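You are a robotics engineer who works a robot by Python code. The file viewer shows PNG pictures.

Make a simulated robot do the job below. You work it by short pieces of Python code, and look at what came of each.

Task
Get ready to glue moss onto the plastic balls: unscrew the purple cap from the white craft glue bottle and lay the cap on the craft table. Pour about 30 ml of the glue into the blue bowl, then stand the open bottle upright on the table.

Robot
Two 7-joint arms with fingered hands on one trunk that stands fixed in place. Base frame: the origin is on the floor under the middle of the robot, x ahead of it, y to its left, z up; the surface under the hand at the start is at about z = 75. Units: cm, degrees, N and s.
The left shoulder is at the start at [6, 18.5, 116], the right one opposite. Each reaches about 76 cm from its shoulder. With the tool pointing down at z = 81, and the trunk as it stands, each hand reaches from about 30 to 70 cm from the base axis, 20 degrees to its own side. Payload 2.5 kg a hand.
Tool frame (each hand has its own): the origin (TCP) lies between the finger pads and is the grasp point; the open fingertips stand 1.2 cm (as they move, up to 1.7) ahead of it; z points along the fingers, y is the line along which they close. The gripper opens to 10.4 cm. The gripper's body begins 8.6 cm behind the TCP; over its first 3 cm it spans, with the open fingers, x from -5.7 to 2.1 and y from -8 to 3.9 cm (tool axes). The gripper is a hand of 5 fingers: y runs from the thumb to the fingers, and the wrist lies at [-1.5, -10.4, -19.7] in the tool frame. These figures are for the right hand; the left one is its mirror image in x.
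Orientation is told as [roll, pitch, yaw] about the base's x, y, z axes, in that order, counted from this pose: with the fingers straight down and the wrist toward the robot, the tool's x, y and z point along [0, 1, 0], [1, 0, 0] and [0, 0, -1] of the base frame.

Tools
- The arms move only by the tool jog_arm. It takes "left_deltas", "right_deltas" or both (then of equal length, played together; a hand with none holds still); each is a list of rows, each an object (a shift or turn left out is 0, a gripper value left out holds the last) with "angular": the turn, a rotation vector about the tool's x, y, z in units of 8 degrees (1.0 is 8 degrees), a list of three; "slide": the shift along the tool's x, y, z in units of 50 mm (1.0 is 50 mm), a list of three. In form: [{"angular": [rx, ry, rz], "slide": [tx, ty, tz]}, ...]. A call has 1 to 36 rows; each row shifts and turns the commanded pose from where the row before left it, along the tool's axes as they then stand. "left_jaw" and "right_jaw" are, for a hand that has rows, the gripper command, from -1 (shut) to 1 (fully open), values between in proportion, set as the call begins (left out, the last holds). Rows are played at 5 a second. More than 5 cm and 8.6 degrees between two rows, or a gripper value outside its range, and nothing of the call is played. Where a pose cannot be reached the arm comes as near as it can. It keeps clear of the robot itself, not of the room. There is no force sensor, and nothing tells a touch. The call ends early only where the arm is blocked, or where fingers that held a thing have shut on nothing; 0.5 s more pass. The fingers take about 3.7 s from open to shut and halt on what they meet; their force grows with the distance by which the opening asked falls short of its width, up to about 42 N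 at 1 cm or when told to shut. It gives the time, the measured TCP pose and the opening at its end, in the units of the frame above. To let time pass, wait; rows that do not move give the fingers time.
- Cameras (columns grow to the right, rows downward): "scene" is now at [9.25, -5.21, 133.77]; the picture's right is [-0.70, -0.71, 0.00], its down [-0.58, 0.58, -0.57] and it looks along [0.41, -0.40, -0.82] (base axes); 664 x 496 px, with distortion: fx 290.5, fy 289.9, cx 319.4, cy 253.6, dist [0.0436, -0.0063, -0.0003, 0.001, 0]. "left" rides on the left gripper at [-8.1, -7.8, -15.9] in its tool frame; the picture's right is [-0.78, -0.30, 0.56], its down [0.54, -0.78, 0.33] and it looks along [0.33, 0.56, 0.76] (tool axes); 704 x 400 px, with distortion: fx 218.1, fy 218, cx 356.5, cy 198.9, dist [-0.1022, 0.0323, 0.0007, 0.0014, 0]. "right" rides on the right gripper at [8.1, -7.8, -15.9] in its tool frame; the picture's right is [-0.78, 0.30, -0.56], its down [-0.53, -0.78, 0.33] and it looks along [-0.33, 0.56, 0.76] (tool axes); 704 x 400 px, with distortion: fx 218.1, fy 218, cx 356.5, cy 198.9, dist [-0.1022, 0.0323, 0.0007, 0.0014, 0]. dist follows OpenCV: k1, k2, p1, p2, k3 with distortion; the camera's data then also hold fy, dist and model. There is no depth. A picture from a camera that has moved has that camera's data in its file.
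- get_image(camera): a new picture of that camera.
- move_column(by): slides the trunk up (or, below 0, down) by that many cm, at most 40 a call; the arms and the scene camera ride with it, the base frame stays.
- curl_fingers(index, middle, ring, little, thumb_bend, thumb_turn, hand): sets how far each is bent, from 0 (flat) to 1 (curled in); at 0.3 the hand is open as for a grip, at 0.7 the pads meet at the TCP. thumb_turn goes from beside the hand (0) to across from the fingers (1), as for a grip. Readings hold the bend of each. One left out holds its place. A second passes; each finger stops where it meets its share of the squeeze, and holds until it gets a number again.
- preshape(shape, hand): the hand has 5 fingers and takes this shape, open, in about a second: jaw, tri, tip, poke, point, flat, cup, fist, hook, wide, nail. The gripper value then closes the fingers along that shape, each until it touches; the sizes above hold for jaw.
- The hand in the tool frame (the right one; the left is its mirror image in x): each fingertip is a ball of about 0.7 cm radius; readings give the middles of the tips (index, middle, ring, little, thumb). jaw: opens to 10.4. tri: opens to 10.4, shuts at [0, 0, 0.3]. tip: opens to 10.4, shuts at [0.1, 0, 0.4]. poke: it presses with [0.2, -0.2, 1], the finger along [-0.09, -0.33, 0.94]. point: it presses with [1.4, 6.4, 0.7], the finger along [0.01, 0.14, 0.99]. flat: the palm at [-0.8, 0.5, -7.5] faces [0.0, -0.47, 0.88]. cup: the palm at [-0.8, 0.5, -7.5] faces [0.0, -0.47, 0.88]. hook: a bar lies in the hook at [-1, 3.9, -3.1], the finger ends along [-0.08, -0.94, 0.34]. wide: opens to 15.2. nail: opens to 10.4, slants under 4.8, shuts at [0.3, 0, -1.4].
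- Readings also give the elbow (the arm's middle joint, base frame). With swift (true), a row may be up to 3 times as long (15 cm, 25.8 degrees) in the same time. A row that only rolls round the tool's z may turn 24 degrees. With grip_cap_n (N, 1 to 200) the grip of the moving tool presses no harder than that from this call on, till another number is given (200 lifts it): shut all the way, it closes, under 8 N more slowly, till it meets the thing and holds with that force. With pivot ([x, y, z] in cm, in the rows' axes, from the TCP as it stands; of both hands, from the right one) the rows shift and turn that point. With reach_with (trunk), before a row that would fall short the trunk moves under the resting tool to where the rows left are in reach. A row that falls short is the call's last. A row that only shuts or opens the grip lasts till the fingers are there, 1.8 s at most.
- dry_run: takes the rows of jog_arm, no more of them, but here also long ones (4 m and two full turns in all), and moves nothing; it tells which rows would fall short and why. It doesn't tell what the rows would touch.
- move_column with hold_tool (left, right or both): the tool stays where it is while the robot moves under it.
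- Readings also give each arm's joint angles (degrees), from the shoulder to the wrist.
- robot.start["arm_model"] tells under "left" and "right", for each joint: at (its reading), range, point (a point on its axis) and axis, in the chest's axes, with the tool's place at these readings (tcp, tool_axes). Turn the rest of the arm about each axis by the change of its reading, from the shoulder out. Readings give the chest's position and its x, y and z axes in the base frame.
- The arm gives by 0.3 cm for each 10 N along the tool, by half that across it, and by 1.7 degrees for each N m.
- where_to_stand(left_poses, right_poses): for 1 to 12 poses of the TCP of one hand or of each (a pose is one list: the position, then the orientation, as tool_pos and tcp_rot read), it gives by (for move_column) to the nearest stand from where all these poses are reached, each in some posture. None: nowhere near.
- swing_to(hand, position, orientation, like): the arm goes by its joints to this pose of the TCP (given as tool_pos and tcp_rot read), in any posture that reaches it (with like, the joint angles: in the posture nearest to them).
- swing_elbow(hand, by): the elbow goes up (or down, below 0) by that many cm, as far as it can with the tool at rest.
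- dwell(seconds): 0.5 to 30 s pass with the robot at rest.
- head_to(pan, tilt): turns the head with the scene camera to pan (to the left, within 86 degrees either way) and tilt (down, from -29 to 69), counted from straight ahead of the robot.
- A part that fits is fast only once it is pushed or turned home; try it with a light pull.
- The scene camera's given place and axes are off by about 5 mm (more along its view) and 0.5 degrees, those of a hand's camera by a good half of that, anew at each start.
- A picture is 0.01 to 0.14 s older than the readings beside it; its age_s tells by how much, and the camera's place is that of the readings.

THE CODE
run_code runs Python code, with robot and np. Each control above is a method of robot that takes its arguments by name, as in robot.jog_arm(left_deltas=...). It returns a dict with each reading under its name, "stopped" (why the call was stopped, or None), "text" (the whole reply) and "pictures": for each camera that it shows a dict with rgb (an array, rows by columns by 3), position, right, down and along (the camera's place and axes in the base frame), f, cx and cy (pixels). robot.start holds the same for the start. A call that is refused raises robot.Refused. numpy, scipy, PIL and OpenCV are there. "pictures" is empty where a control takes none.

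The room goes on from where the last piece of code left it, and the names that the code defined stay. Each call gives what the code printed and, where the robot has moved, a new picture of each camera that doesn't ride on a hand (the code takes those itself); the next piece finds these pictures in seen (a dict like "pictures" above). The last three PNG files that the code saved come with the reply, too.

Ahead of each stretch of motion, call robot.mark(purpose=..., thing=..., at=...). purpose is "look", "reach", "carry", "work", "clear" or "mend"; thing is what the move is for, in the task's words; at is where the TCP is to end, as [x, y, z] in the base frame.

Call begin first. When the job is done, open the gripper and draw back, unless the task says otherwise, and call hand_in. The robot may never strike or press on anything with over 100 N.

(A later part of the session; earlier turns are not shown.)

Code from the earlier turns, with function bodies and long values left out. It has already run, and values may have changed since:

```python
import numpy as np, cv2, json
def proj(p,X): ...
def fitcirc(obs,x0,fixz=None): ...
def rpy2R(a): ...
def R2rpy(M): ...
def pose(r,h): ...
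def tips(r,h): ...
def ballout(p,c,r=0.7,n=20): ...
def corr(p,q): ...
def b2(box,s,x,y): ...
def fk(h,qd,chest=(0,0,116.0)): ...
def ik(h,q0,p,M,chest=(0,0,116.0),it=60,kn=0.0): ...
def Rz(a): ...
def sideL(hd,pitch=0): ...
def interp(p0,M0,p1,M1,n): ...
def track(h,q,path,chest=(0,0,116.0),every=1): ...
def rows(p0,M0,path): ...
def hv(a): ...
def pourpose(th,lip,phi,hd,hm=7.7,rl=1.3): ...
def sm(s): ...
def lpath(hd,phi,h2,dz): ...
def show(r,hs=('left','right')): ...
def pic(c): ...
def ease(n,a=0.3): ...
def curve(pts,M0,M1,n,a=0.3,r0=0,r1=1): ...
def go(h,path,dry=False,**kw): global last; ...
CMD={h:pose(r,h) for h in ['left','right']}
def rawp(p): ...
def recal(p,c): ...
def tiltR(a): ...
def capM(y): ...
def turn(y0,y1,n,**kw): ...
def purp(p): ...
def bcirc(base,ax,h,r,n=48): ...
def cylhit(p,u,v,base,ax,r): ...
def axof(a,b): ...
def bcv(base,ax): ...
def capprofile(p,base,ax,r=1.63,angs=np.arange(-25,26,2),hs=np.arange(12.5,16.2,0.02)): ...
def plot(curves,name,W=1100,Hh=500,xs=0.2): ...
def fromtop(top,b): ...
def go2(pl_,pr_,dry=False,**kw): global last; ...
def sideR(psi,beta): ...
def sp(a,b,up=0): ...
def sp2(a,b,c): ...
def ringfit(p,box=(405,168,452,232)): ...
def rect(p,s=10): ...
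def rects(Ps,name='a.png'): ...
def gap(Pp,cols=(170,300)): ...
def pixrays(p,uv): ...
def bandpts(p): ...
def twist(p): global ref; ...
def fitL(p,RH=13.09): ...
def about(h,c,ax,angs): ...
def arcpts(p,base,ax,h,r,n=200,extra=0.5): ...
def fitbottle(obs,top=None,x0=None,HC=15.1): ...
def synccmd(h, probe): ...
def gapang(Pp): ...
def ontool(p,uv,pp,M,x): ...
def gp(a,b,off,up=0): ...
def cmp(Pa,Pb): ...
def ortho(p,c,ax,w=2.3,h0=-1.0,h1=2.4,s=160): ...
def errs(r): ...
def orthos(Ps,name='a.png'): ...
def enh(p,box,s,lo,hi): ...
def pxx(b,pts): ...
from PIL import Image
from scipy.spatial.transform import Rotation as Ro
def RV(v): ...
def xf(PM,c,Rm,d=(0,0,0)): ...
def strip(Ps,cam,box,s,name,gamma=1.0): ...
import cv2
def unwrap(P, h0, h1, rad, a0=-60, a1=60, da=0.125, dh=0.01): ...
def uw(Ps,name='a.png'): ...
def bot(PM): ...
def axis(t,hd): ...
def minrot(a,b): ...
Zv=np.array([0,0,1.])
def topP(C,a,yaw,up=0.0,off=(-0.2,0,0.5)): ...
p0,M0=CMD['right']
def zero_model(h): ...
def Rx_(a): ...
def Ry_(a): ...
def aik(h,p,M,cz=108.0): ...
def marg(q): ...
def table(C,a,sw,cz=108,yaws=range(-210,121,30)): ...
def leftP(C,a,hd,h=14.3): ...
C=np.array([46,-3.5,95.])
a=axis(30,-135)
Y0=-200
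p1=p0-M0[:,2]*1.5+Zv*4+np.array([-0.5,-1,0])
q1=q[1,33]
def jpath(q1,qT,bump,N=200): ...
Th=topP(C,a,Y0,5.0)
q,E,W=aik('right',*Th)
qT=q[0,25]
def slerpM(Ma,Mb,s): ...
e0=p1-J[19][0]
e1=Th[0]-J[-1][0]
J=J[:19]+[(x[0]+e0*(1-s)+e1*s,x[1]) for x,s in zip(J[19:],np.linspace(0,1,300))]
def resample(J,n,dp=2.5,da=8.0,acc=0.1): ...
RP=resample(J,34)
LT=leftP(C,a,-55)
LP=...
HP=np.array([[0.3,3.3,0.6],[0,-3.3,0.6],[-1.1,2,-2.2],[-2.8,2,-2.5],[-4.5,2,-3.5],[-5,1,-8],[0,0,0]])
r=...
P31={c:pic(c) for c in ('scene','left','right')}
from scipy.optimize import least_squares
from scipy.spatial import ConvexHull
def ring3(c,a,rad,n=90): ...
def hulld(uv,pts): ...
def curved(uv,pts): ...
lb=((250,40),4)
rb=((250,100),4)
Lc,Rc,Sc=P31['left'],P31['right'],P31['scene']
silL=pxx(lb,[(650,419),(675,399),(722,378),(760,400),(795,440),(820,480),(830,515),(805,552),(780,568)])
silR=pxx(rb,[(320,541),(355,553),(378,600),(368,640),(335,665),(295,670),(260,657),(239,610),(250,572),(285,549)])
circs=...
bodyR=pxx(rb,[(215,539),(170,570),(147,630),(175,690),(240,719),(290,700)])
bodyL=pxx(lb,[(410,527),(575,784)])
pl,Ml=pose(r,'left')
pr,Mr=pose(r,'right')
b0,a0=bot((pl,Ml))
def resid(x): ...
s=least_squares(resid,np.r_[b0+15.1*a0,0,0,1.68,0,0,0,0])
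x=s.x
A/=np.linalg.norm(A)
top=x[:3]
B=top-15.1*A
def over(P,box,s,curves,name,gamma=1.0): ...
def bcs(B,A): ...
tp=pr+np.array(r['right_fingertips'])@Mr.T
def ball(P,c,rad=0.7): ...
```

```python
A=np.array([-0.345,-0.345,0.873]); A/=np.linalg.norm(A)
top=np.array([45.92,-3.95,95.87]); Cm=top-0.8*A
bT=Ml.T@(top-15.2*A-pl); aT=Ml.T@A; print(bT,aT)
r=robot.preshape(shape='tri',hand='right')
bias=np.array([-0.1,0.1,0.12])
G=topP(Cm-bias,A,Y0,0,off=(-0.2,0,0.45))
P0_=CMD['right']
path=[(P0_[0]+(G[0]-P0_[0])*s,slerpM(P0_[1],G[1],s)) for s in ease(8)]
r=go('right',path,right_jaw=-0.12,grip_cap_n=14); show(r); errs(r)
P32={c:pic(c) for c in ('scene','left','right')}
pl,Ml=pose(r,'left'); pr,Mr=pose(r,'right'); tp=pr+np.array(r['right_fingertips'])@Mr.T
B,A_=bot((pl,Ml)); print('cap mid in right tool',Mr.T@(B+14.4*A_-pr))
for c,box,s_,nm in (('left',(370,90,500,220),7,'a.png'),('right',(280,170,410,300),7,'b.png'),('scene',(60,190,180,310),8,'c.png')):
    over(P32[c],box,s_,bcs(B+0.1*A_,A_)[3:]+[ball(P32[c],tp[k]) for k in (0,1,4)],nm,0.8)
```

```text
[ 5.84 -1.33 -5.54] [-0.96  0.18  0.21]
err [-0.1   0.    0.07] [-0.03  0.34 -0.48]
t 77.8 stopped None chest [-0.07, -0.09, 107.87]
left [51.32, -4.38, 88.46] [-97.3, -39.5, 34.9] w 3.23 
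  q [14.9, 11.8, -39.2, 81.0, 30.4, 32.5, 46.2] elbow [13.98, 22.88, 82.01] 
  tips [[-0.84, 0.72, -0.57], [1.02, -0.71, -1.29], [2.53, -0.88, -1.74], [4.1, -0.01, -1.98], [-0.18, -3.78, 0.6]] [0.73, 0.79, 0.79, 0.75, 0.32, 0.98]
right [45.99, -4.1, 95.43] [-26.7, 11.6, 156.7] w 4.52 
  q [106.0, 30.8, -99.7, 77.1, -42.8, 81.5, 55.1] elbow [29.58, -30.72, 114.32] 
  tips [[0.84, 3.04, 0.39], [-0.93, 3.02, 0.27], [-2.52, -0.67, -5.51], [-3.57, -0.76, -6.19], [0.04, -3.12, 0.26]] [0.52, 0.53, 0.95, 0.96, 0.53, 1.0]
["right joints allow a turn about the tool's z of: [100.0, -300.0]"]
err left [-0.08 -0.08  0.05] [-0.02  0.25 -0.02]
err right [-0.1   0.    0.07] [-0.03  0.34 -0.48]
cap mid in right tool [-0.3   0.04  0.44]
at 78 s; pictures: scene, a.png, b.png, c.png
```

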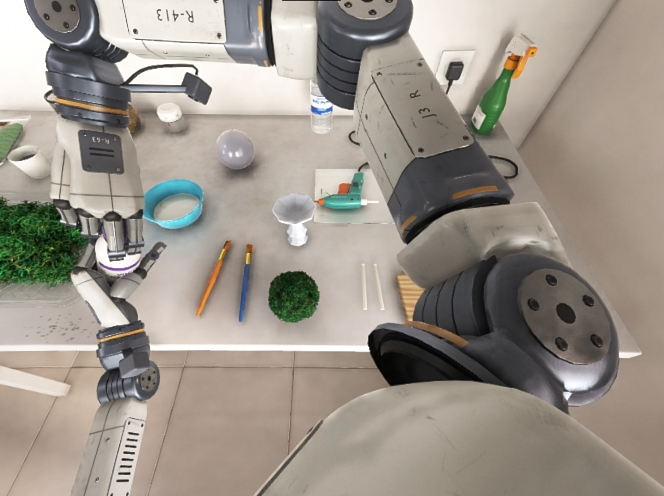

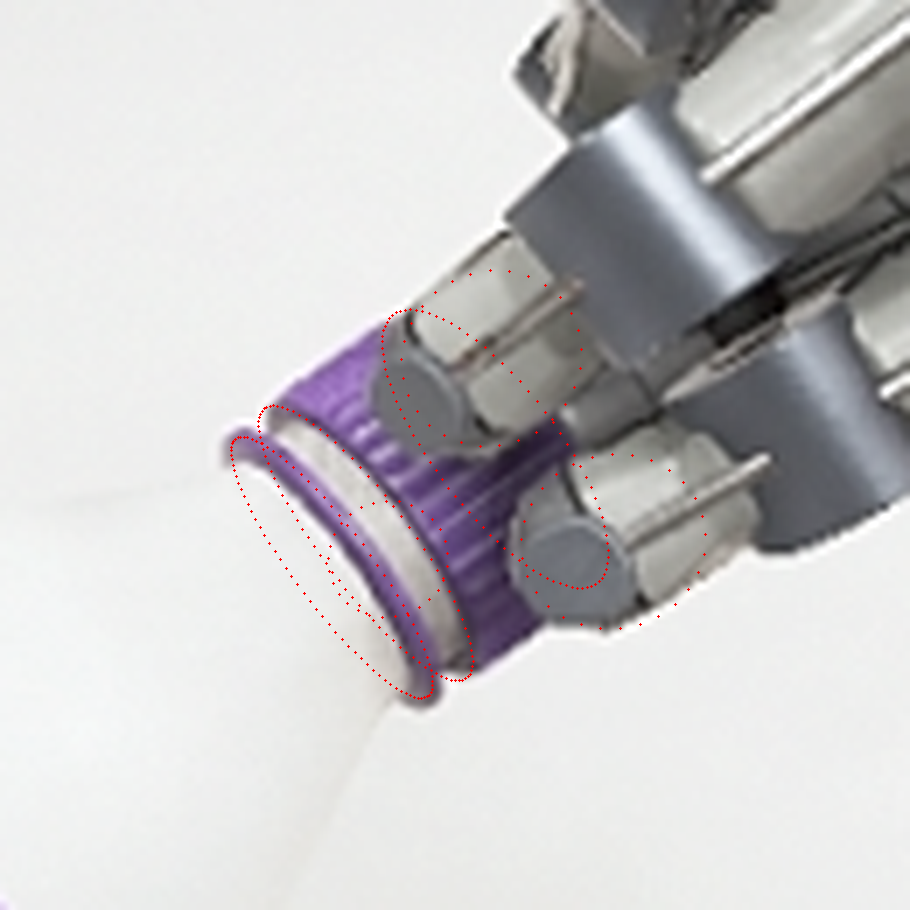

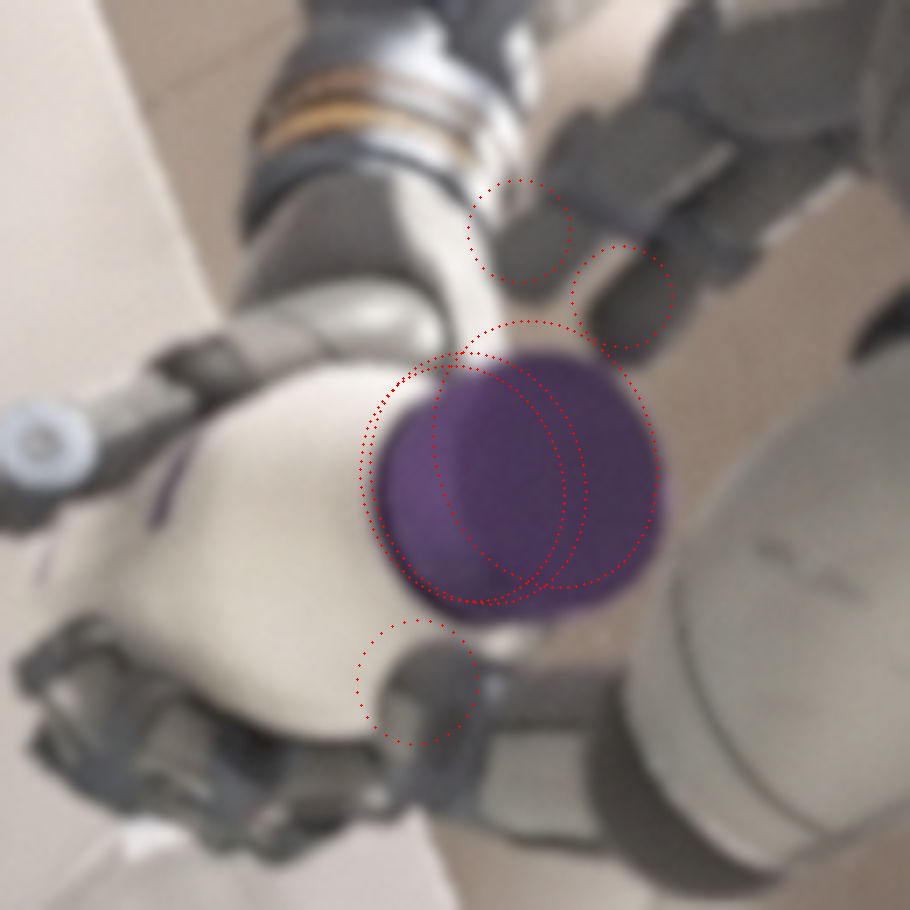

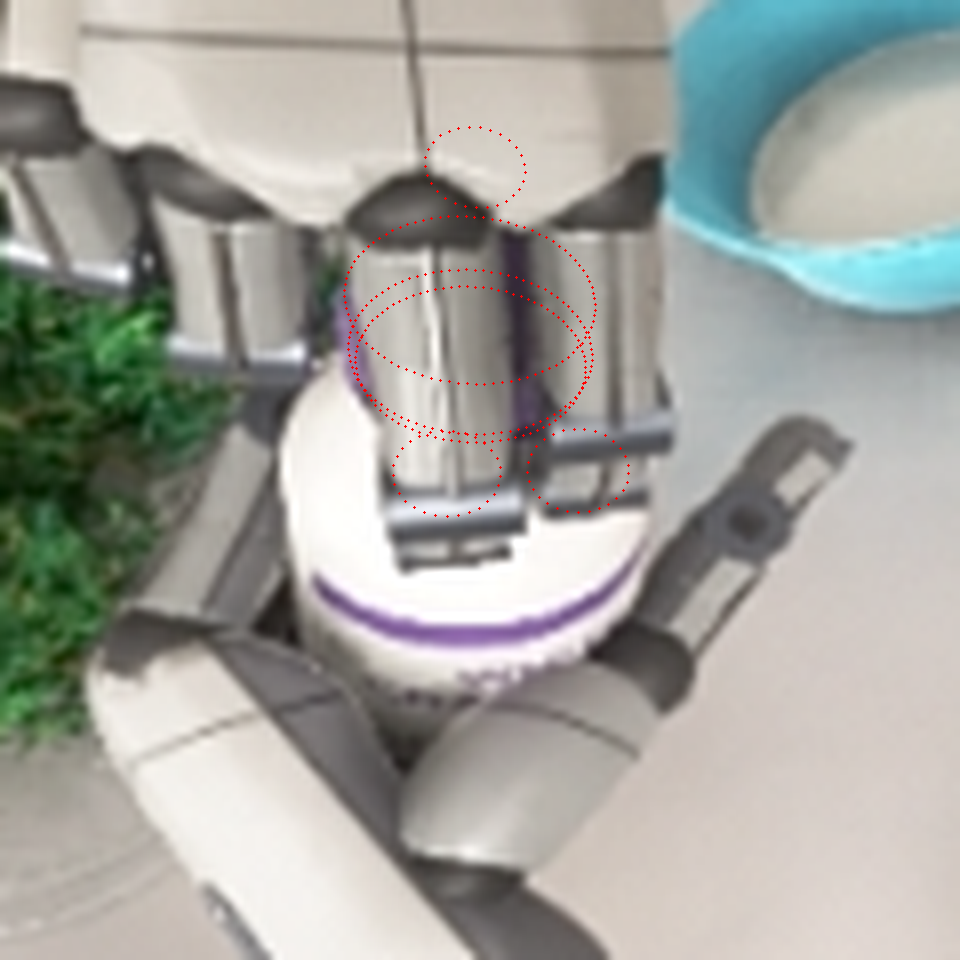

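```python
robot.mark(purpose='work',thing='purple cap of the white craft glue bottle',at=[float(v) for v in G[0]])
G=(G[0]+G[1]@np.array([-0.34,-0.05,0.1]),G[1])
r=go('right',[G,G,G,G],right_jaw=-1,grip_cap_n=14); show(r); errs(r)
def snap(s_=7):
    P={c:pic(c) for c in ('scene','left','right')}
    ims=[over(P[c],box,s_,[],None,0.8) for c,box in (('left',(370,80,500,210)),('right',(280,170,410,300)))]
    Image.fromarray(np.concatenate(ims,1)).save('a.png'); return P
P33=snap()
```

```text
err [-0.11  0.09  0.26] [ 0.01  0.43 -0.48]
t 79.1 stopped None chest [-0.07, -0.09, 107.87]
left [51.34, -4.39, 88.43] [-97.2, -39.5, 34.9] w 3.23 
  q [14.9, 11.8, -39.2, 81.0, 30.4, 32.5, 46.2] elbow [13.98, 22.88, 82.01] 
  tips [[-0.84, 0.72, -0.57], [1.02, -0.71, -1.29], [2.53, -0.88, -1.74], [4.1, -0.01, -1.98], [-0.18, -3.78, 0.6]] [0.73, 0.79, 0.79, 0.75, 0.32, 0.98]
right [46.15, -3.7, 95.69] [-26.7, 11.5, 156.7] w 2.92 
  q [105.9, 30.0, -99.6, 76.2, -42.7, 81.6, 55.2] elbow [29.49, -30.36, 114.31] 
  tips [[0.93, 2.14, 0.4], [-0.95, 1.92, 0.53], [-2.52, -0.67, -5.51], [-3.57, -0.76, -6.19], [-0.02, -2.46, 0.32]] [0.58, 0.6, 0.95, 0.96, 0.57, 1.0]
["right joints allow a turn about the tool's z of: [100.0, -300.0]"]
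err left [-0.06 -0.09  0.02] [0.04 0.3  0.05]
err right [-0.11  0.09  0.26] [ 0.01  0.43 -0.48]
at 79 s; pictures: scene, a.png
```

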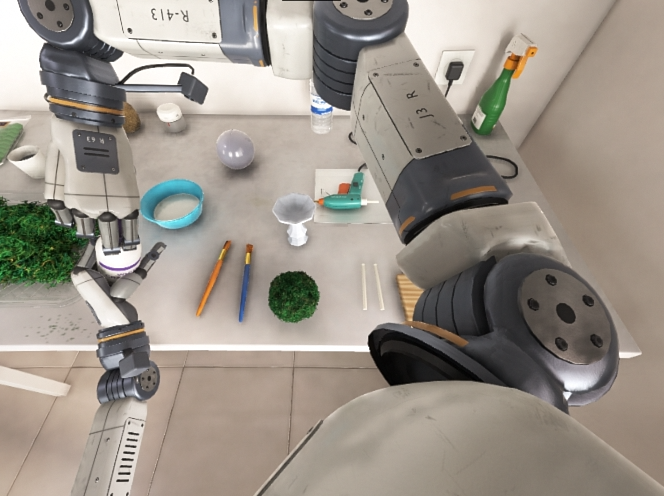

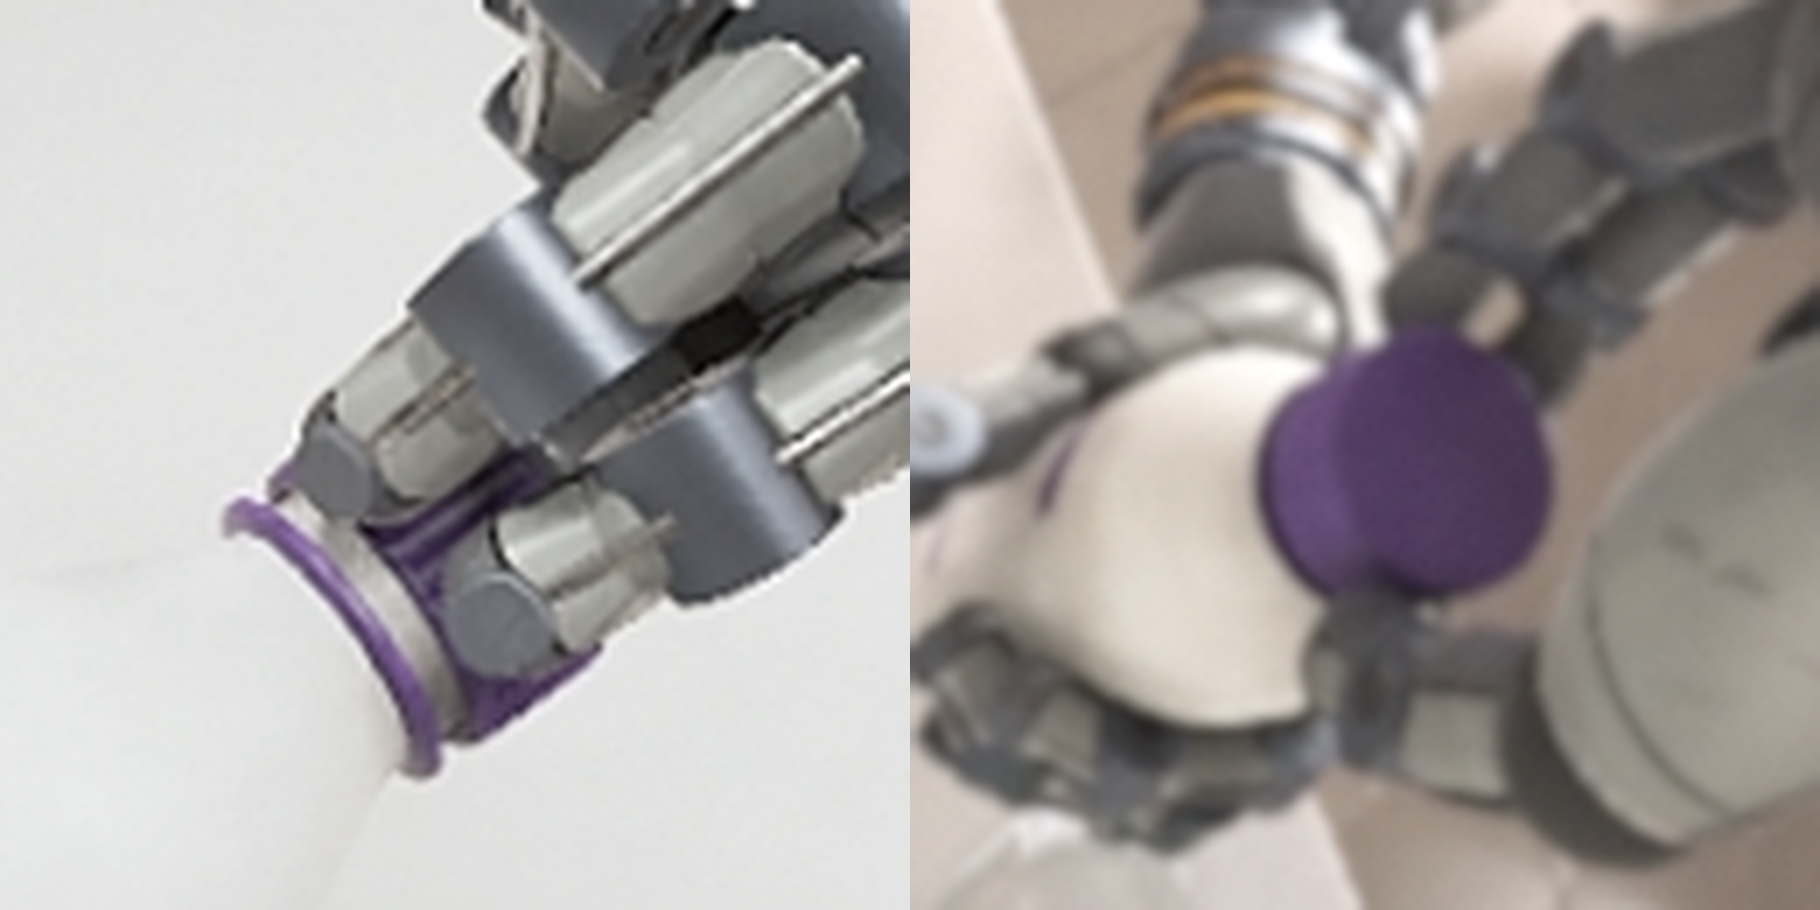

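```python
piv=G[0]+G[1]@np.array([0.1,-0.1,0]); AZ=-G[1][:,2]
def scr(t,pitch=0.3,d=(0,0,0)): return xf(G,piv,RV(AZ*t),AZ*pitch*t/360+np.array(d))
path=[scr(t) for t in 130*ease(18,0.1)]
print(go('right',path+[scr(130+15*k) for k in range(1,11)],dry=True))
r=go('right',path); show(r); errs(r)
P34=snap(); uw([P31,P33,P34],'b.png')
```

```text
max step 0.03897713366113481 15.000000000000037
every row is in reach
right fingertips at the last pose, as now bent (base frame): [[45.7, -1.4, 96.1], [47.4, -2.1, 96.4], [46.5, -6.9, 101.1], [47.3, -7.5, 101.9], [46.0, -6.0, 94.6]]
err [-0.25  0.08  0.13] [ 0.03  0.19 -0.42]
t 83.0 stopped None chest [-0.01, 0.09, 107.91]
left [51.31, -4.54, 88.42] [-97.0, -39.2, 34.8] w 3.23 
  q [14.8, 11.8, -39.1, 81.1, 30.6, 32.1, 46.1] elbow [14.12, 22.52, 82.62] 
  tips [[-0.84, 0.72, -0.57], [1.02, -0.71, -1.29], [2.53, -0.88, -1.74], [4.1, -0.01, -1.98], [-0.14, -3.78, 0.64]] [0.73, 0.79, 0.79, 0.75, 0.32, 0.98]
right [45.99, -3.99, 95.57] [26.7, 12.0, -67.6] w 2.59 
  q [121.4, 20.6, -110.0, 111.1, -96.8, 87.1, -13.7] elbow [28.59, -26.18, 121.17] 
  tips [[0.88, 2.0, 0.39], [-0.95, 1.95, 0.45], [-2.52, -0.43, -6.57], [-3.63, -0.5, -7.06], [0.01, -1.99, 0.16]] [0.6, 0.61, 1.0, 1.0, 0.59, 1.0]
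["right joints allow a turn about the tool's z of: [230.0, -170.0]"]
err left [-0.09 -0.24  0.01] [-0.01  0.63  0.07]
err right [-0.25  0.08  0.13] [ 0.03  0.19 -0.42]
at 83 s; pictures: scene, a.png, b.png
```

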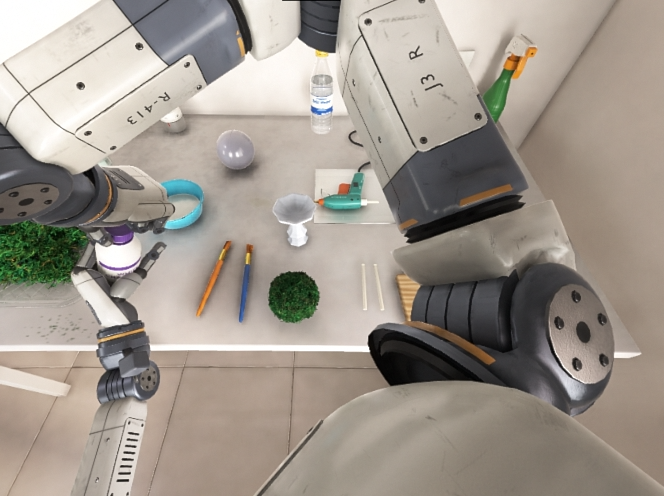

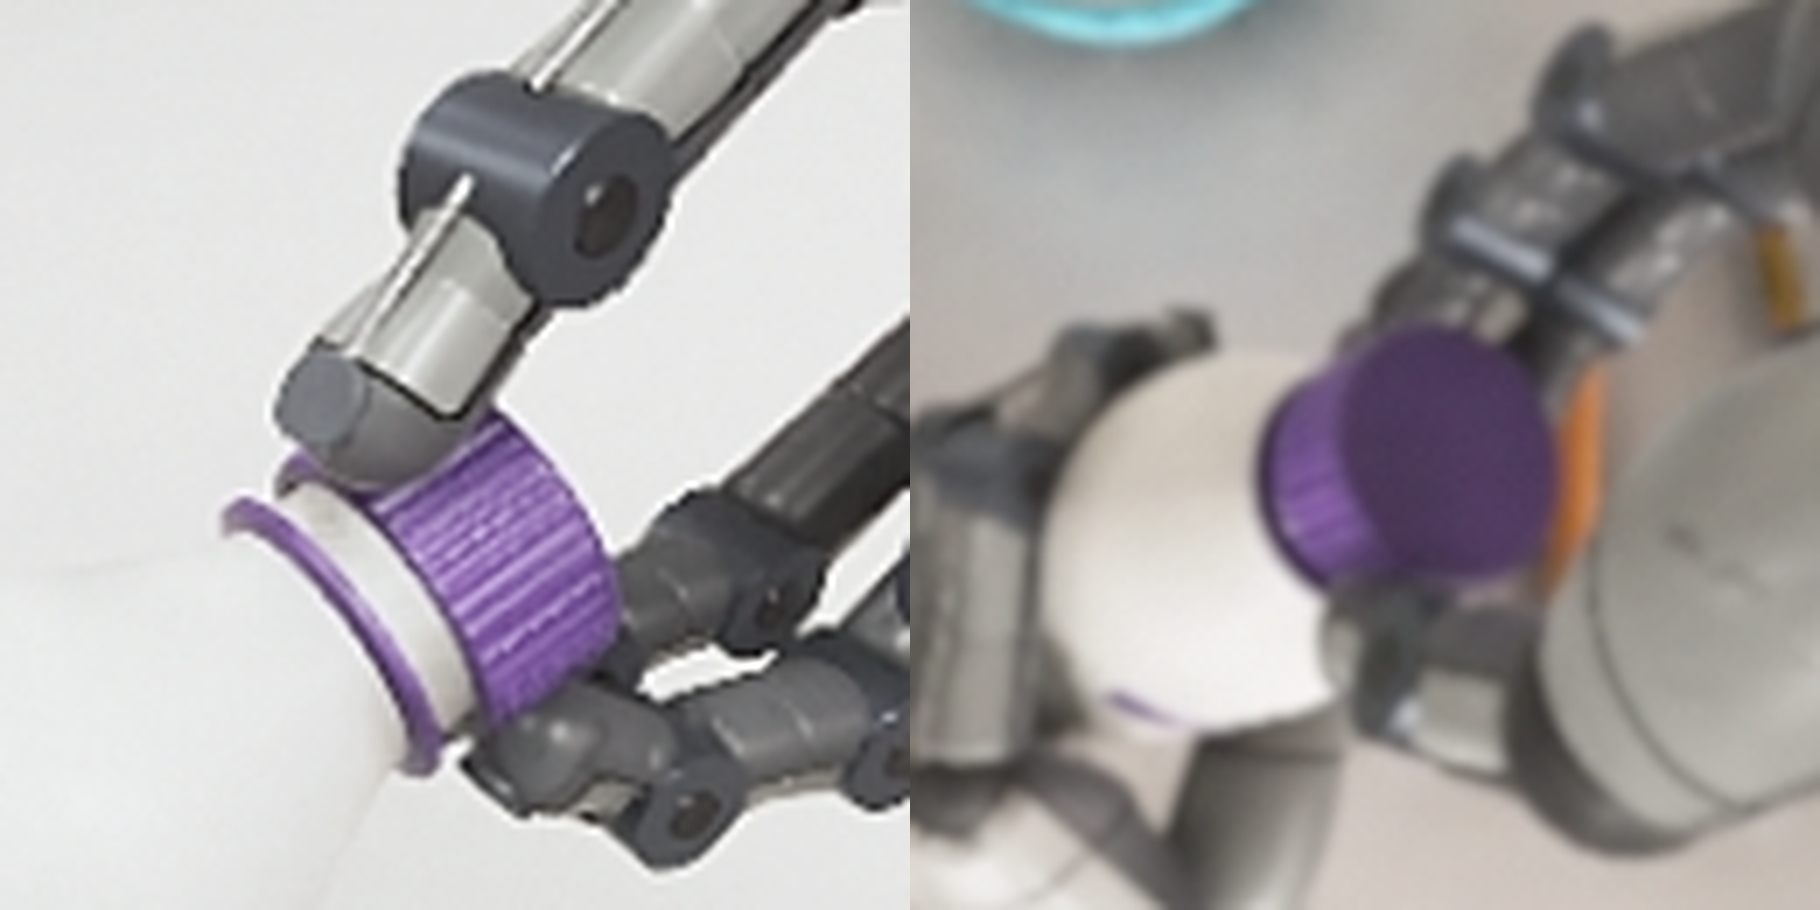

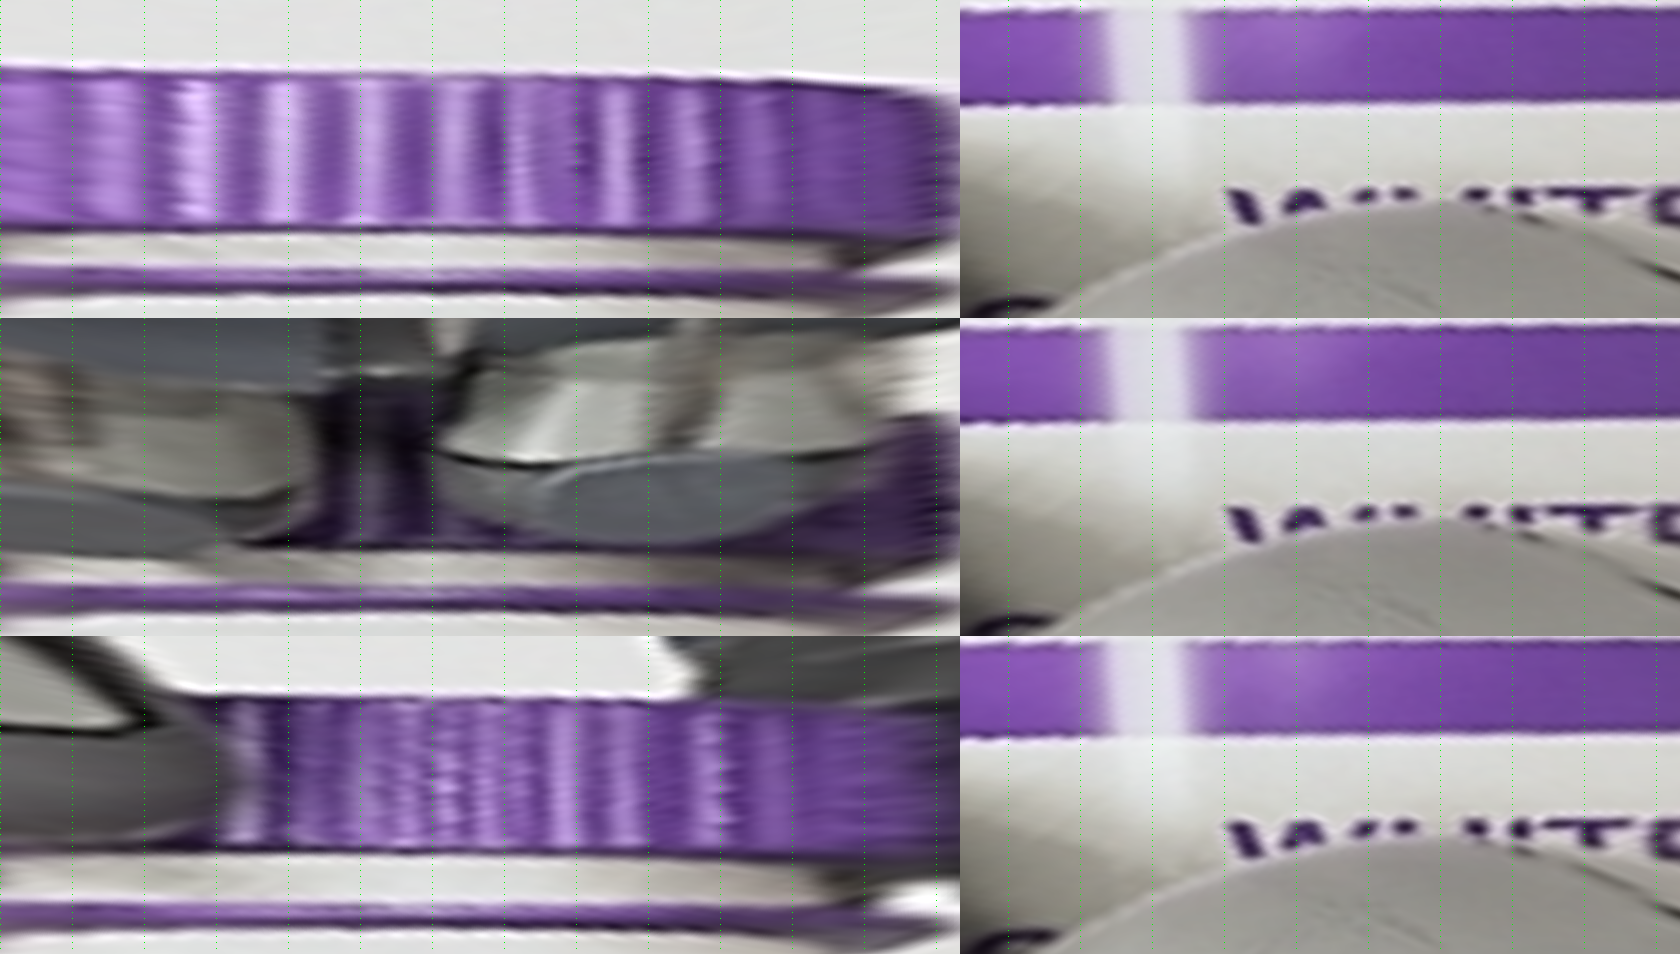

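```python
print(go('right',[scr(130+8*k,0.42) for k in range(1,36)],dry=True))
track('right',r['right_joint angles'],[scr(130+8*k,0.42) for k in range(1,26)],chest=(0,0,107.9),every=2)
L1=CMD['left']
print(go('left',[xf(L1,piv,RV(-AZ*5*k)) for k in range(1,13)],dry=True))
track('left',r['left_joint angles'],[xf(L1,piv,RV(-AZ*5*k)) for k in range(1,13)],chest=(0,0,107.9),every=2)
```

```text
max step 0.05624104398137965 8.000000000000073
right hand would fall short: row 23, 24, 25, 26, 27, 28, 29, 30, 31, 32, 33, 34, 35 (row 23: joint 3, 5 at its end (1 is at the shoulder); short by 0.3 cm and 8.0 degrees; another posture of the arm reaches the last pose; with reach_with the robot looks for a place from which the rows are in reach)
right fingertips at the last pose, as now bent (base frame): [[44.9, -5.4, 94.6], [44.0, -3.8, 94.9], [42.6, -3.9, 102.3], [41.9, -3.0, 102.9], [47.6, -3.0, 96.7]]
1 [ 123.   24. -113.  118. -108.   83.  -22.] err 0.000 elbow [ 28. -28. 121.] wrist [ 32.  -3. 113.]
3 [ 124.   27. -117.  125. -119.   77.  -30.] err 0.000 elbow [ 27. -29. 121.] wrist [ 31.  -5. 111.]
5 [ 125.   32. -121.  130. -131.   70.  -38.] err 0.000 elbow [ 26. -31. 121.] wrist [ 30.  -8. 110.]
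7 [ 126.   38. -125.  133. -143.   61.  -49.] err 0.000 elbow [ 25. -34. 120.] wrist [ 30. -11. 109.]
9 [ 127.   43. -130.  133. -154.   49.  -59.] err 0.000 elbow [ 23. -36. 119.] wrist [ 30. -13. 108.]
11 [ 128.   47. -134.  130. -162.   34.  -70.] err 0.000 elbow [ 22. -37. 119.] wrist [ 32. -16. 108.]
13 [ 127.   51. -134.  126. -163.   19.  -85.] err 0.000 elbow [ 21. -39. 118.] wrist [ 34. -18. 108.]
15 [ 129.   50. -137.  119. -163.    2.  -98.] err 0.000 elbow [ 21. -38. 118.] wrist [ 36. -20. 108.]
17 [ 131.   46. -141.  112. -163.  -14. -109.] err 0.000 elbow [ 22. -37. 120.] wrist [ 39. -20. 109.]
19 [ 133.   40. -145.  104. -163.  -28. -118.] err 0.000 elbow [ 23. -35. 121.] wrist [ 42. -21. 110.]
21 [ 133.   33. -147.   97. -164.  -42. -127.] err 0.001 elbow [ 24. -32. 122.] wrist [ 44. -20. 111.]
23 [ 132.   26. -147.   88. -164.  -53. -136.] err 0.071 elbow [ 26. -29. 123.] wrist [ 47. -18. 113.]
24 [ 131.   23. -147.   84. -164.  -58. -140.] err 0.114 elbow [ 26. -28. 123.] wrist [ 48. -17. 113.]
max step 0.33994283259830776 5.000000000000004
every row is in reach
left fingertips at the last pose, as now bent (base frame): [[48.3, -4.5, 88.1], [48.2, -3.1, 86.2], [48.9, -2.5, 84.9], [50.4, -2.5, 83.8], [44.4, -3.3, 85.7]]
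1 [ 20.  20. -45.  83.  31.  28.  56.] err 0.000 elbow [16. 26. 84.] wrist [37. 11. 80.]
3 [ 28.  27. -54.  84.  30.  26.  67.] err 0.000 elbow [19. 29. 87.] wrist [38. 13. 82.]
5 [ 39.  33. -66.  82.  28.  28.  80.] err 0.000 elbow [22. 32. 90.] wrist [40. 15. 83.]
7 [ 50.  35. -79.  78.  24.  32.  95.] err 0.000 elbow [24. 32. 93.] wrist [43. 16. 84.]
9 [ 61.  34. -90.  73.  19.  39. 108.] err 0.000 elbow [26. 32. 96.] wrist [45. 17. 86.]
11 [ 68.  31. -98.  65.  14.  48. 120.] err 0.000 elbow [28. 31. 99.] wrist [48. 18. 87.]
at 83 s; pictures: scene
```

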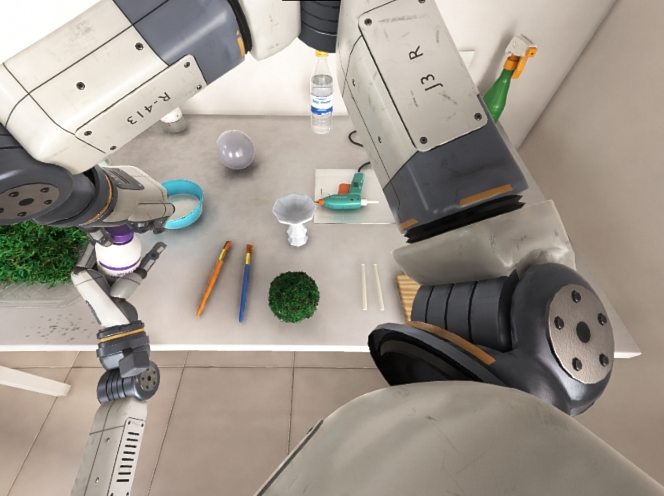

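```python
e=ease(24,0.12)
rp=[xf(G,piv,RV(AZ*(130+165*s)),AZ*(0.11+0.34*s)+np.array([0.05,0.1,0])*s) for s in e]
lp=[xf(L1,piv,RV(-AZ*48*s)) for s in e]
print(go2(lp,rp,dry=True))
r=go2(lp,rp); show(r)
P35=snap(); uw([P31,P34,P35],'b.png')
```

```text
every row is in reach
left fingertips at the last pose, as now bent (base frame): [[48.9, -4.5, 88.3], [48.7, -3.2, 86.3], [49.4, -2.7, 85.0], [51.0, -2.5, 84.0], [45.1, -4.2, 85.6]]
right fingertips at the last pose, as now bent (base frame): [[45.2, -1.7, 96.0], [46.9, -1.8, 96.6], [46.2, -6.3, 102.6], [47.2, -6.5, 103.4], [46.5, -5.6, 95.1]]
err left [-0.08  0.05  0.1 ] [-0.49 -0.04  0.13]
err right [-0.11 -0.06  0.2 ] [ 0.08  0.28 -0.79]
t 88.2 stopped None chest [-0.01, 0.08, 107.88]
left [48.47, -4.74, 87.19] [-76.3, -25.9, -19.0] w 3.24 
  q [58.0, 34.6, -86.9, 73.9, 20.0, 37.9, 105.2] elbow [25.99, 31.94, 95.63] 
  tips [[-0.84, 0.72, -0.57], [1.02, -0.71, -1.29], [2.53, -0.88, -1.74], [4.1, -0.01, -1.98], [-0.06, -3.77, 0.57]] [0.73, 0.79, 0.79, 0.75, 0.32, 0.98]
right [46.18, -3.94, 96.07] [-22.9, -18.4, 97.9] w 2.6 
  q [134.6, 36.2, -147.8, 102.5, -158.5, -32.5, -123.5] elbow [23.14, -33.37, 122.67] 
  tips [[0.88, 2.0, 0.39], [-0.88, 1.91, 0.27], [-2.52, -0.43, -6.57], [-3.63, -0.5, -7.06], [0.01, -1.99, 0.16]] [0.6, 0.62, 1.0, 1.0, 0.59, 1.0]
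["left joints allow a turn about the tool's z of: [40.0, -70.0]", "right joints allow a turn about the tool's z of: [360.0, -10.0]"]
at 88 s; pictures: scene, a.png, b.png
```

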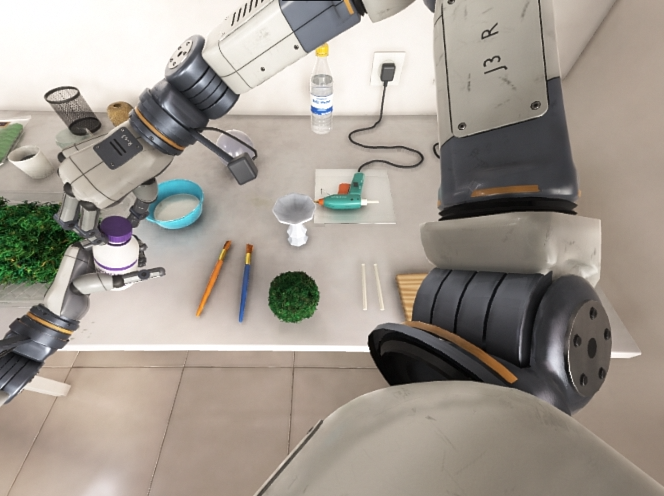

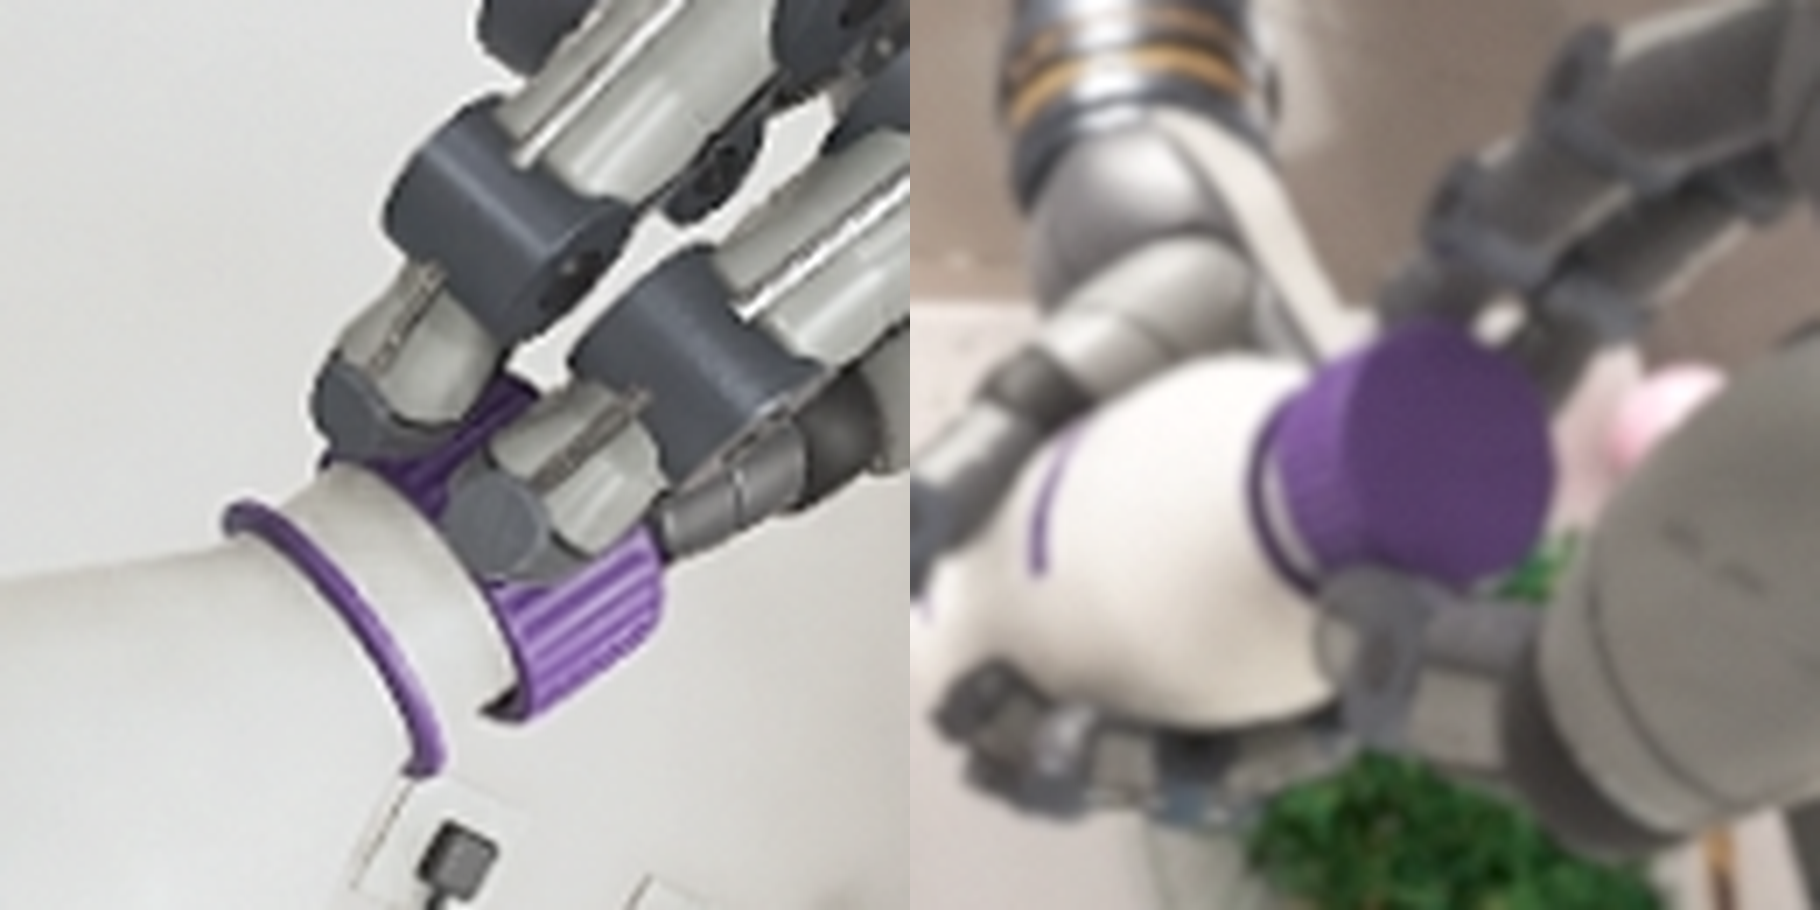

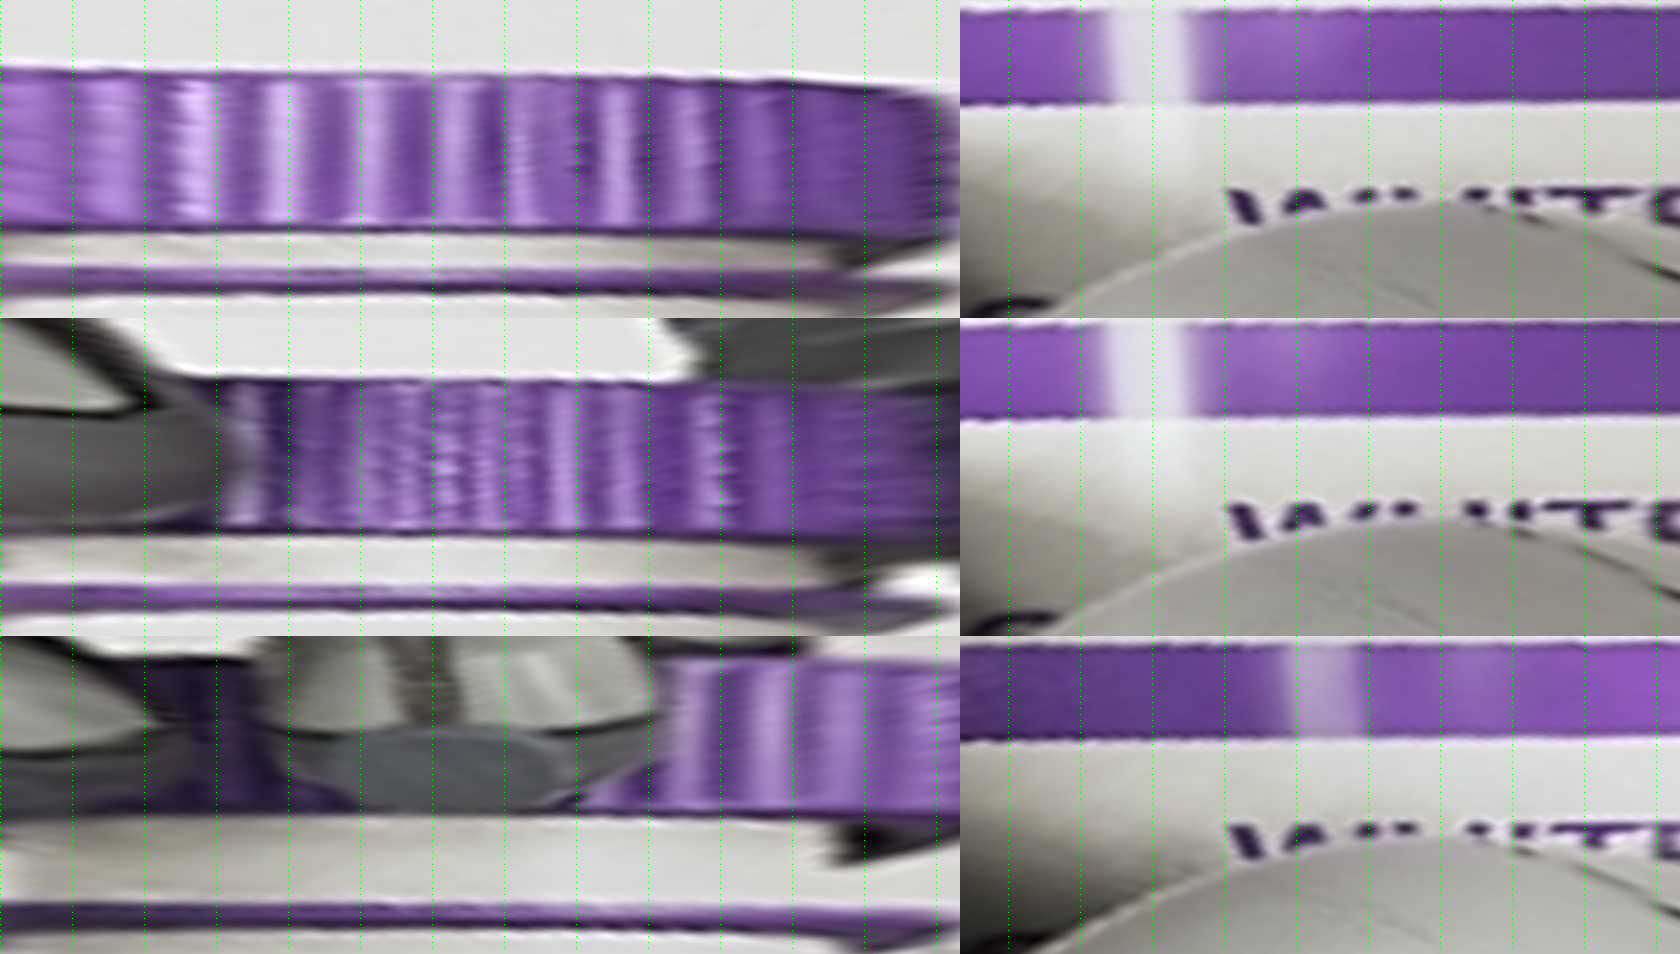

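```python
R1=CMD['right']
r=go('right',[(R1[0]+AZ*d_,R1[1]) for d_ in (0.25,0.5)]); show(r); errs(r)
P36=snap(); uw([P34,P35,P36],'b.png')
```

```text
err [-0.14  0.25  0.15] [-0.21  0.23 -0.69]
t 89.1 stopped None chest [-0.01, 0.08, 107.88]
left [48.43, -4.74, 87.19] [-76.0, -26.0, -19.3] w 3.24 
  q [58.3, 34.6, -87.2, 74.0, 19.8, 38.0, 105.5] elbow [26.14, 32.29, 96.07] 
  tips [[-0.84, 0.72, -0.57], [1.02, -0.71, -1.29], [2.53, -0.88, -1.74], [4.1, -0.01, -1.98], [-0.06, -3.77, 0.57]] [0.73, 0.79, 0.79, 0.75, 0.32, 0.98]
right [45.98, -3.8, 96.45] [-22.9, -18.1, 98.0] w 2.6 
  q [135.5, 36.6, -147.9, 102.9, -159.3, -32.7, -122.5] elbow [22.97, -33.35, 122.79] 
  tips [[0.88, 2.0, 0.39], [-0.88, 1.91, 0.27], [-2.52, -0.43, -6.57], [-3.63, -0.5, -7.06], [0.01, -1.99, 0.16]] [0.6, 0.62, 1.0, 1.0, 0.6, 1.0]
["right joints allow a turn about the tool's z of: [360.0, 0.0]"]
err left [-0.12  0.05  0.1 ] [-0.27 -0.22 -0.04]
err right [-0.14  0.25  0.15] [-0.21  0.23 -0.69]
at 89 s; pictures: scene, a.png, b.png
```

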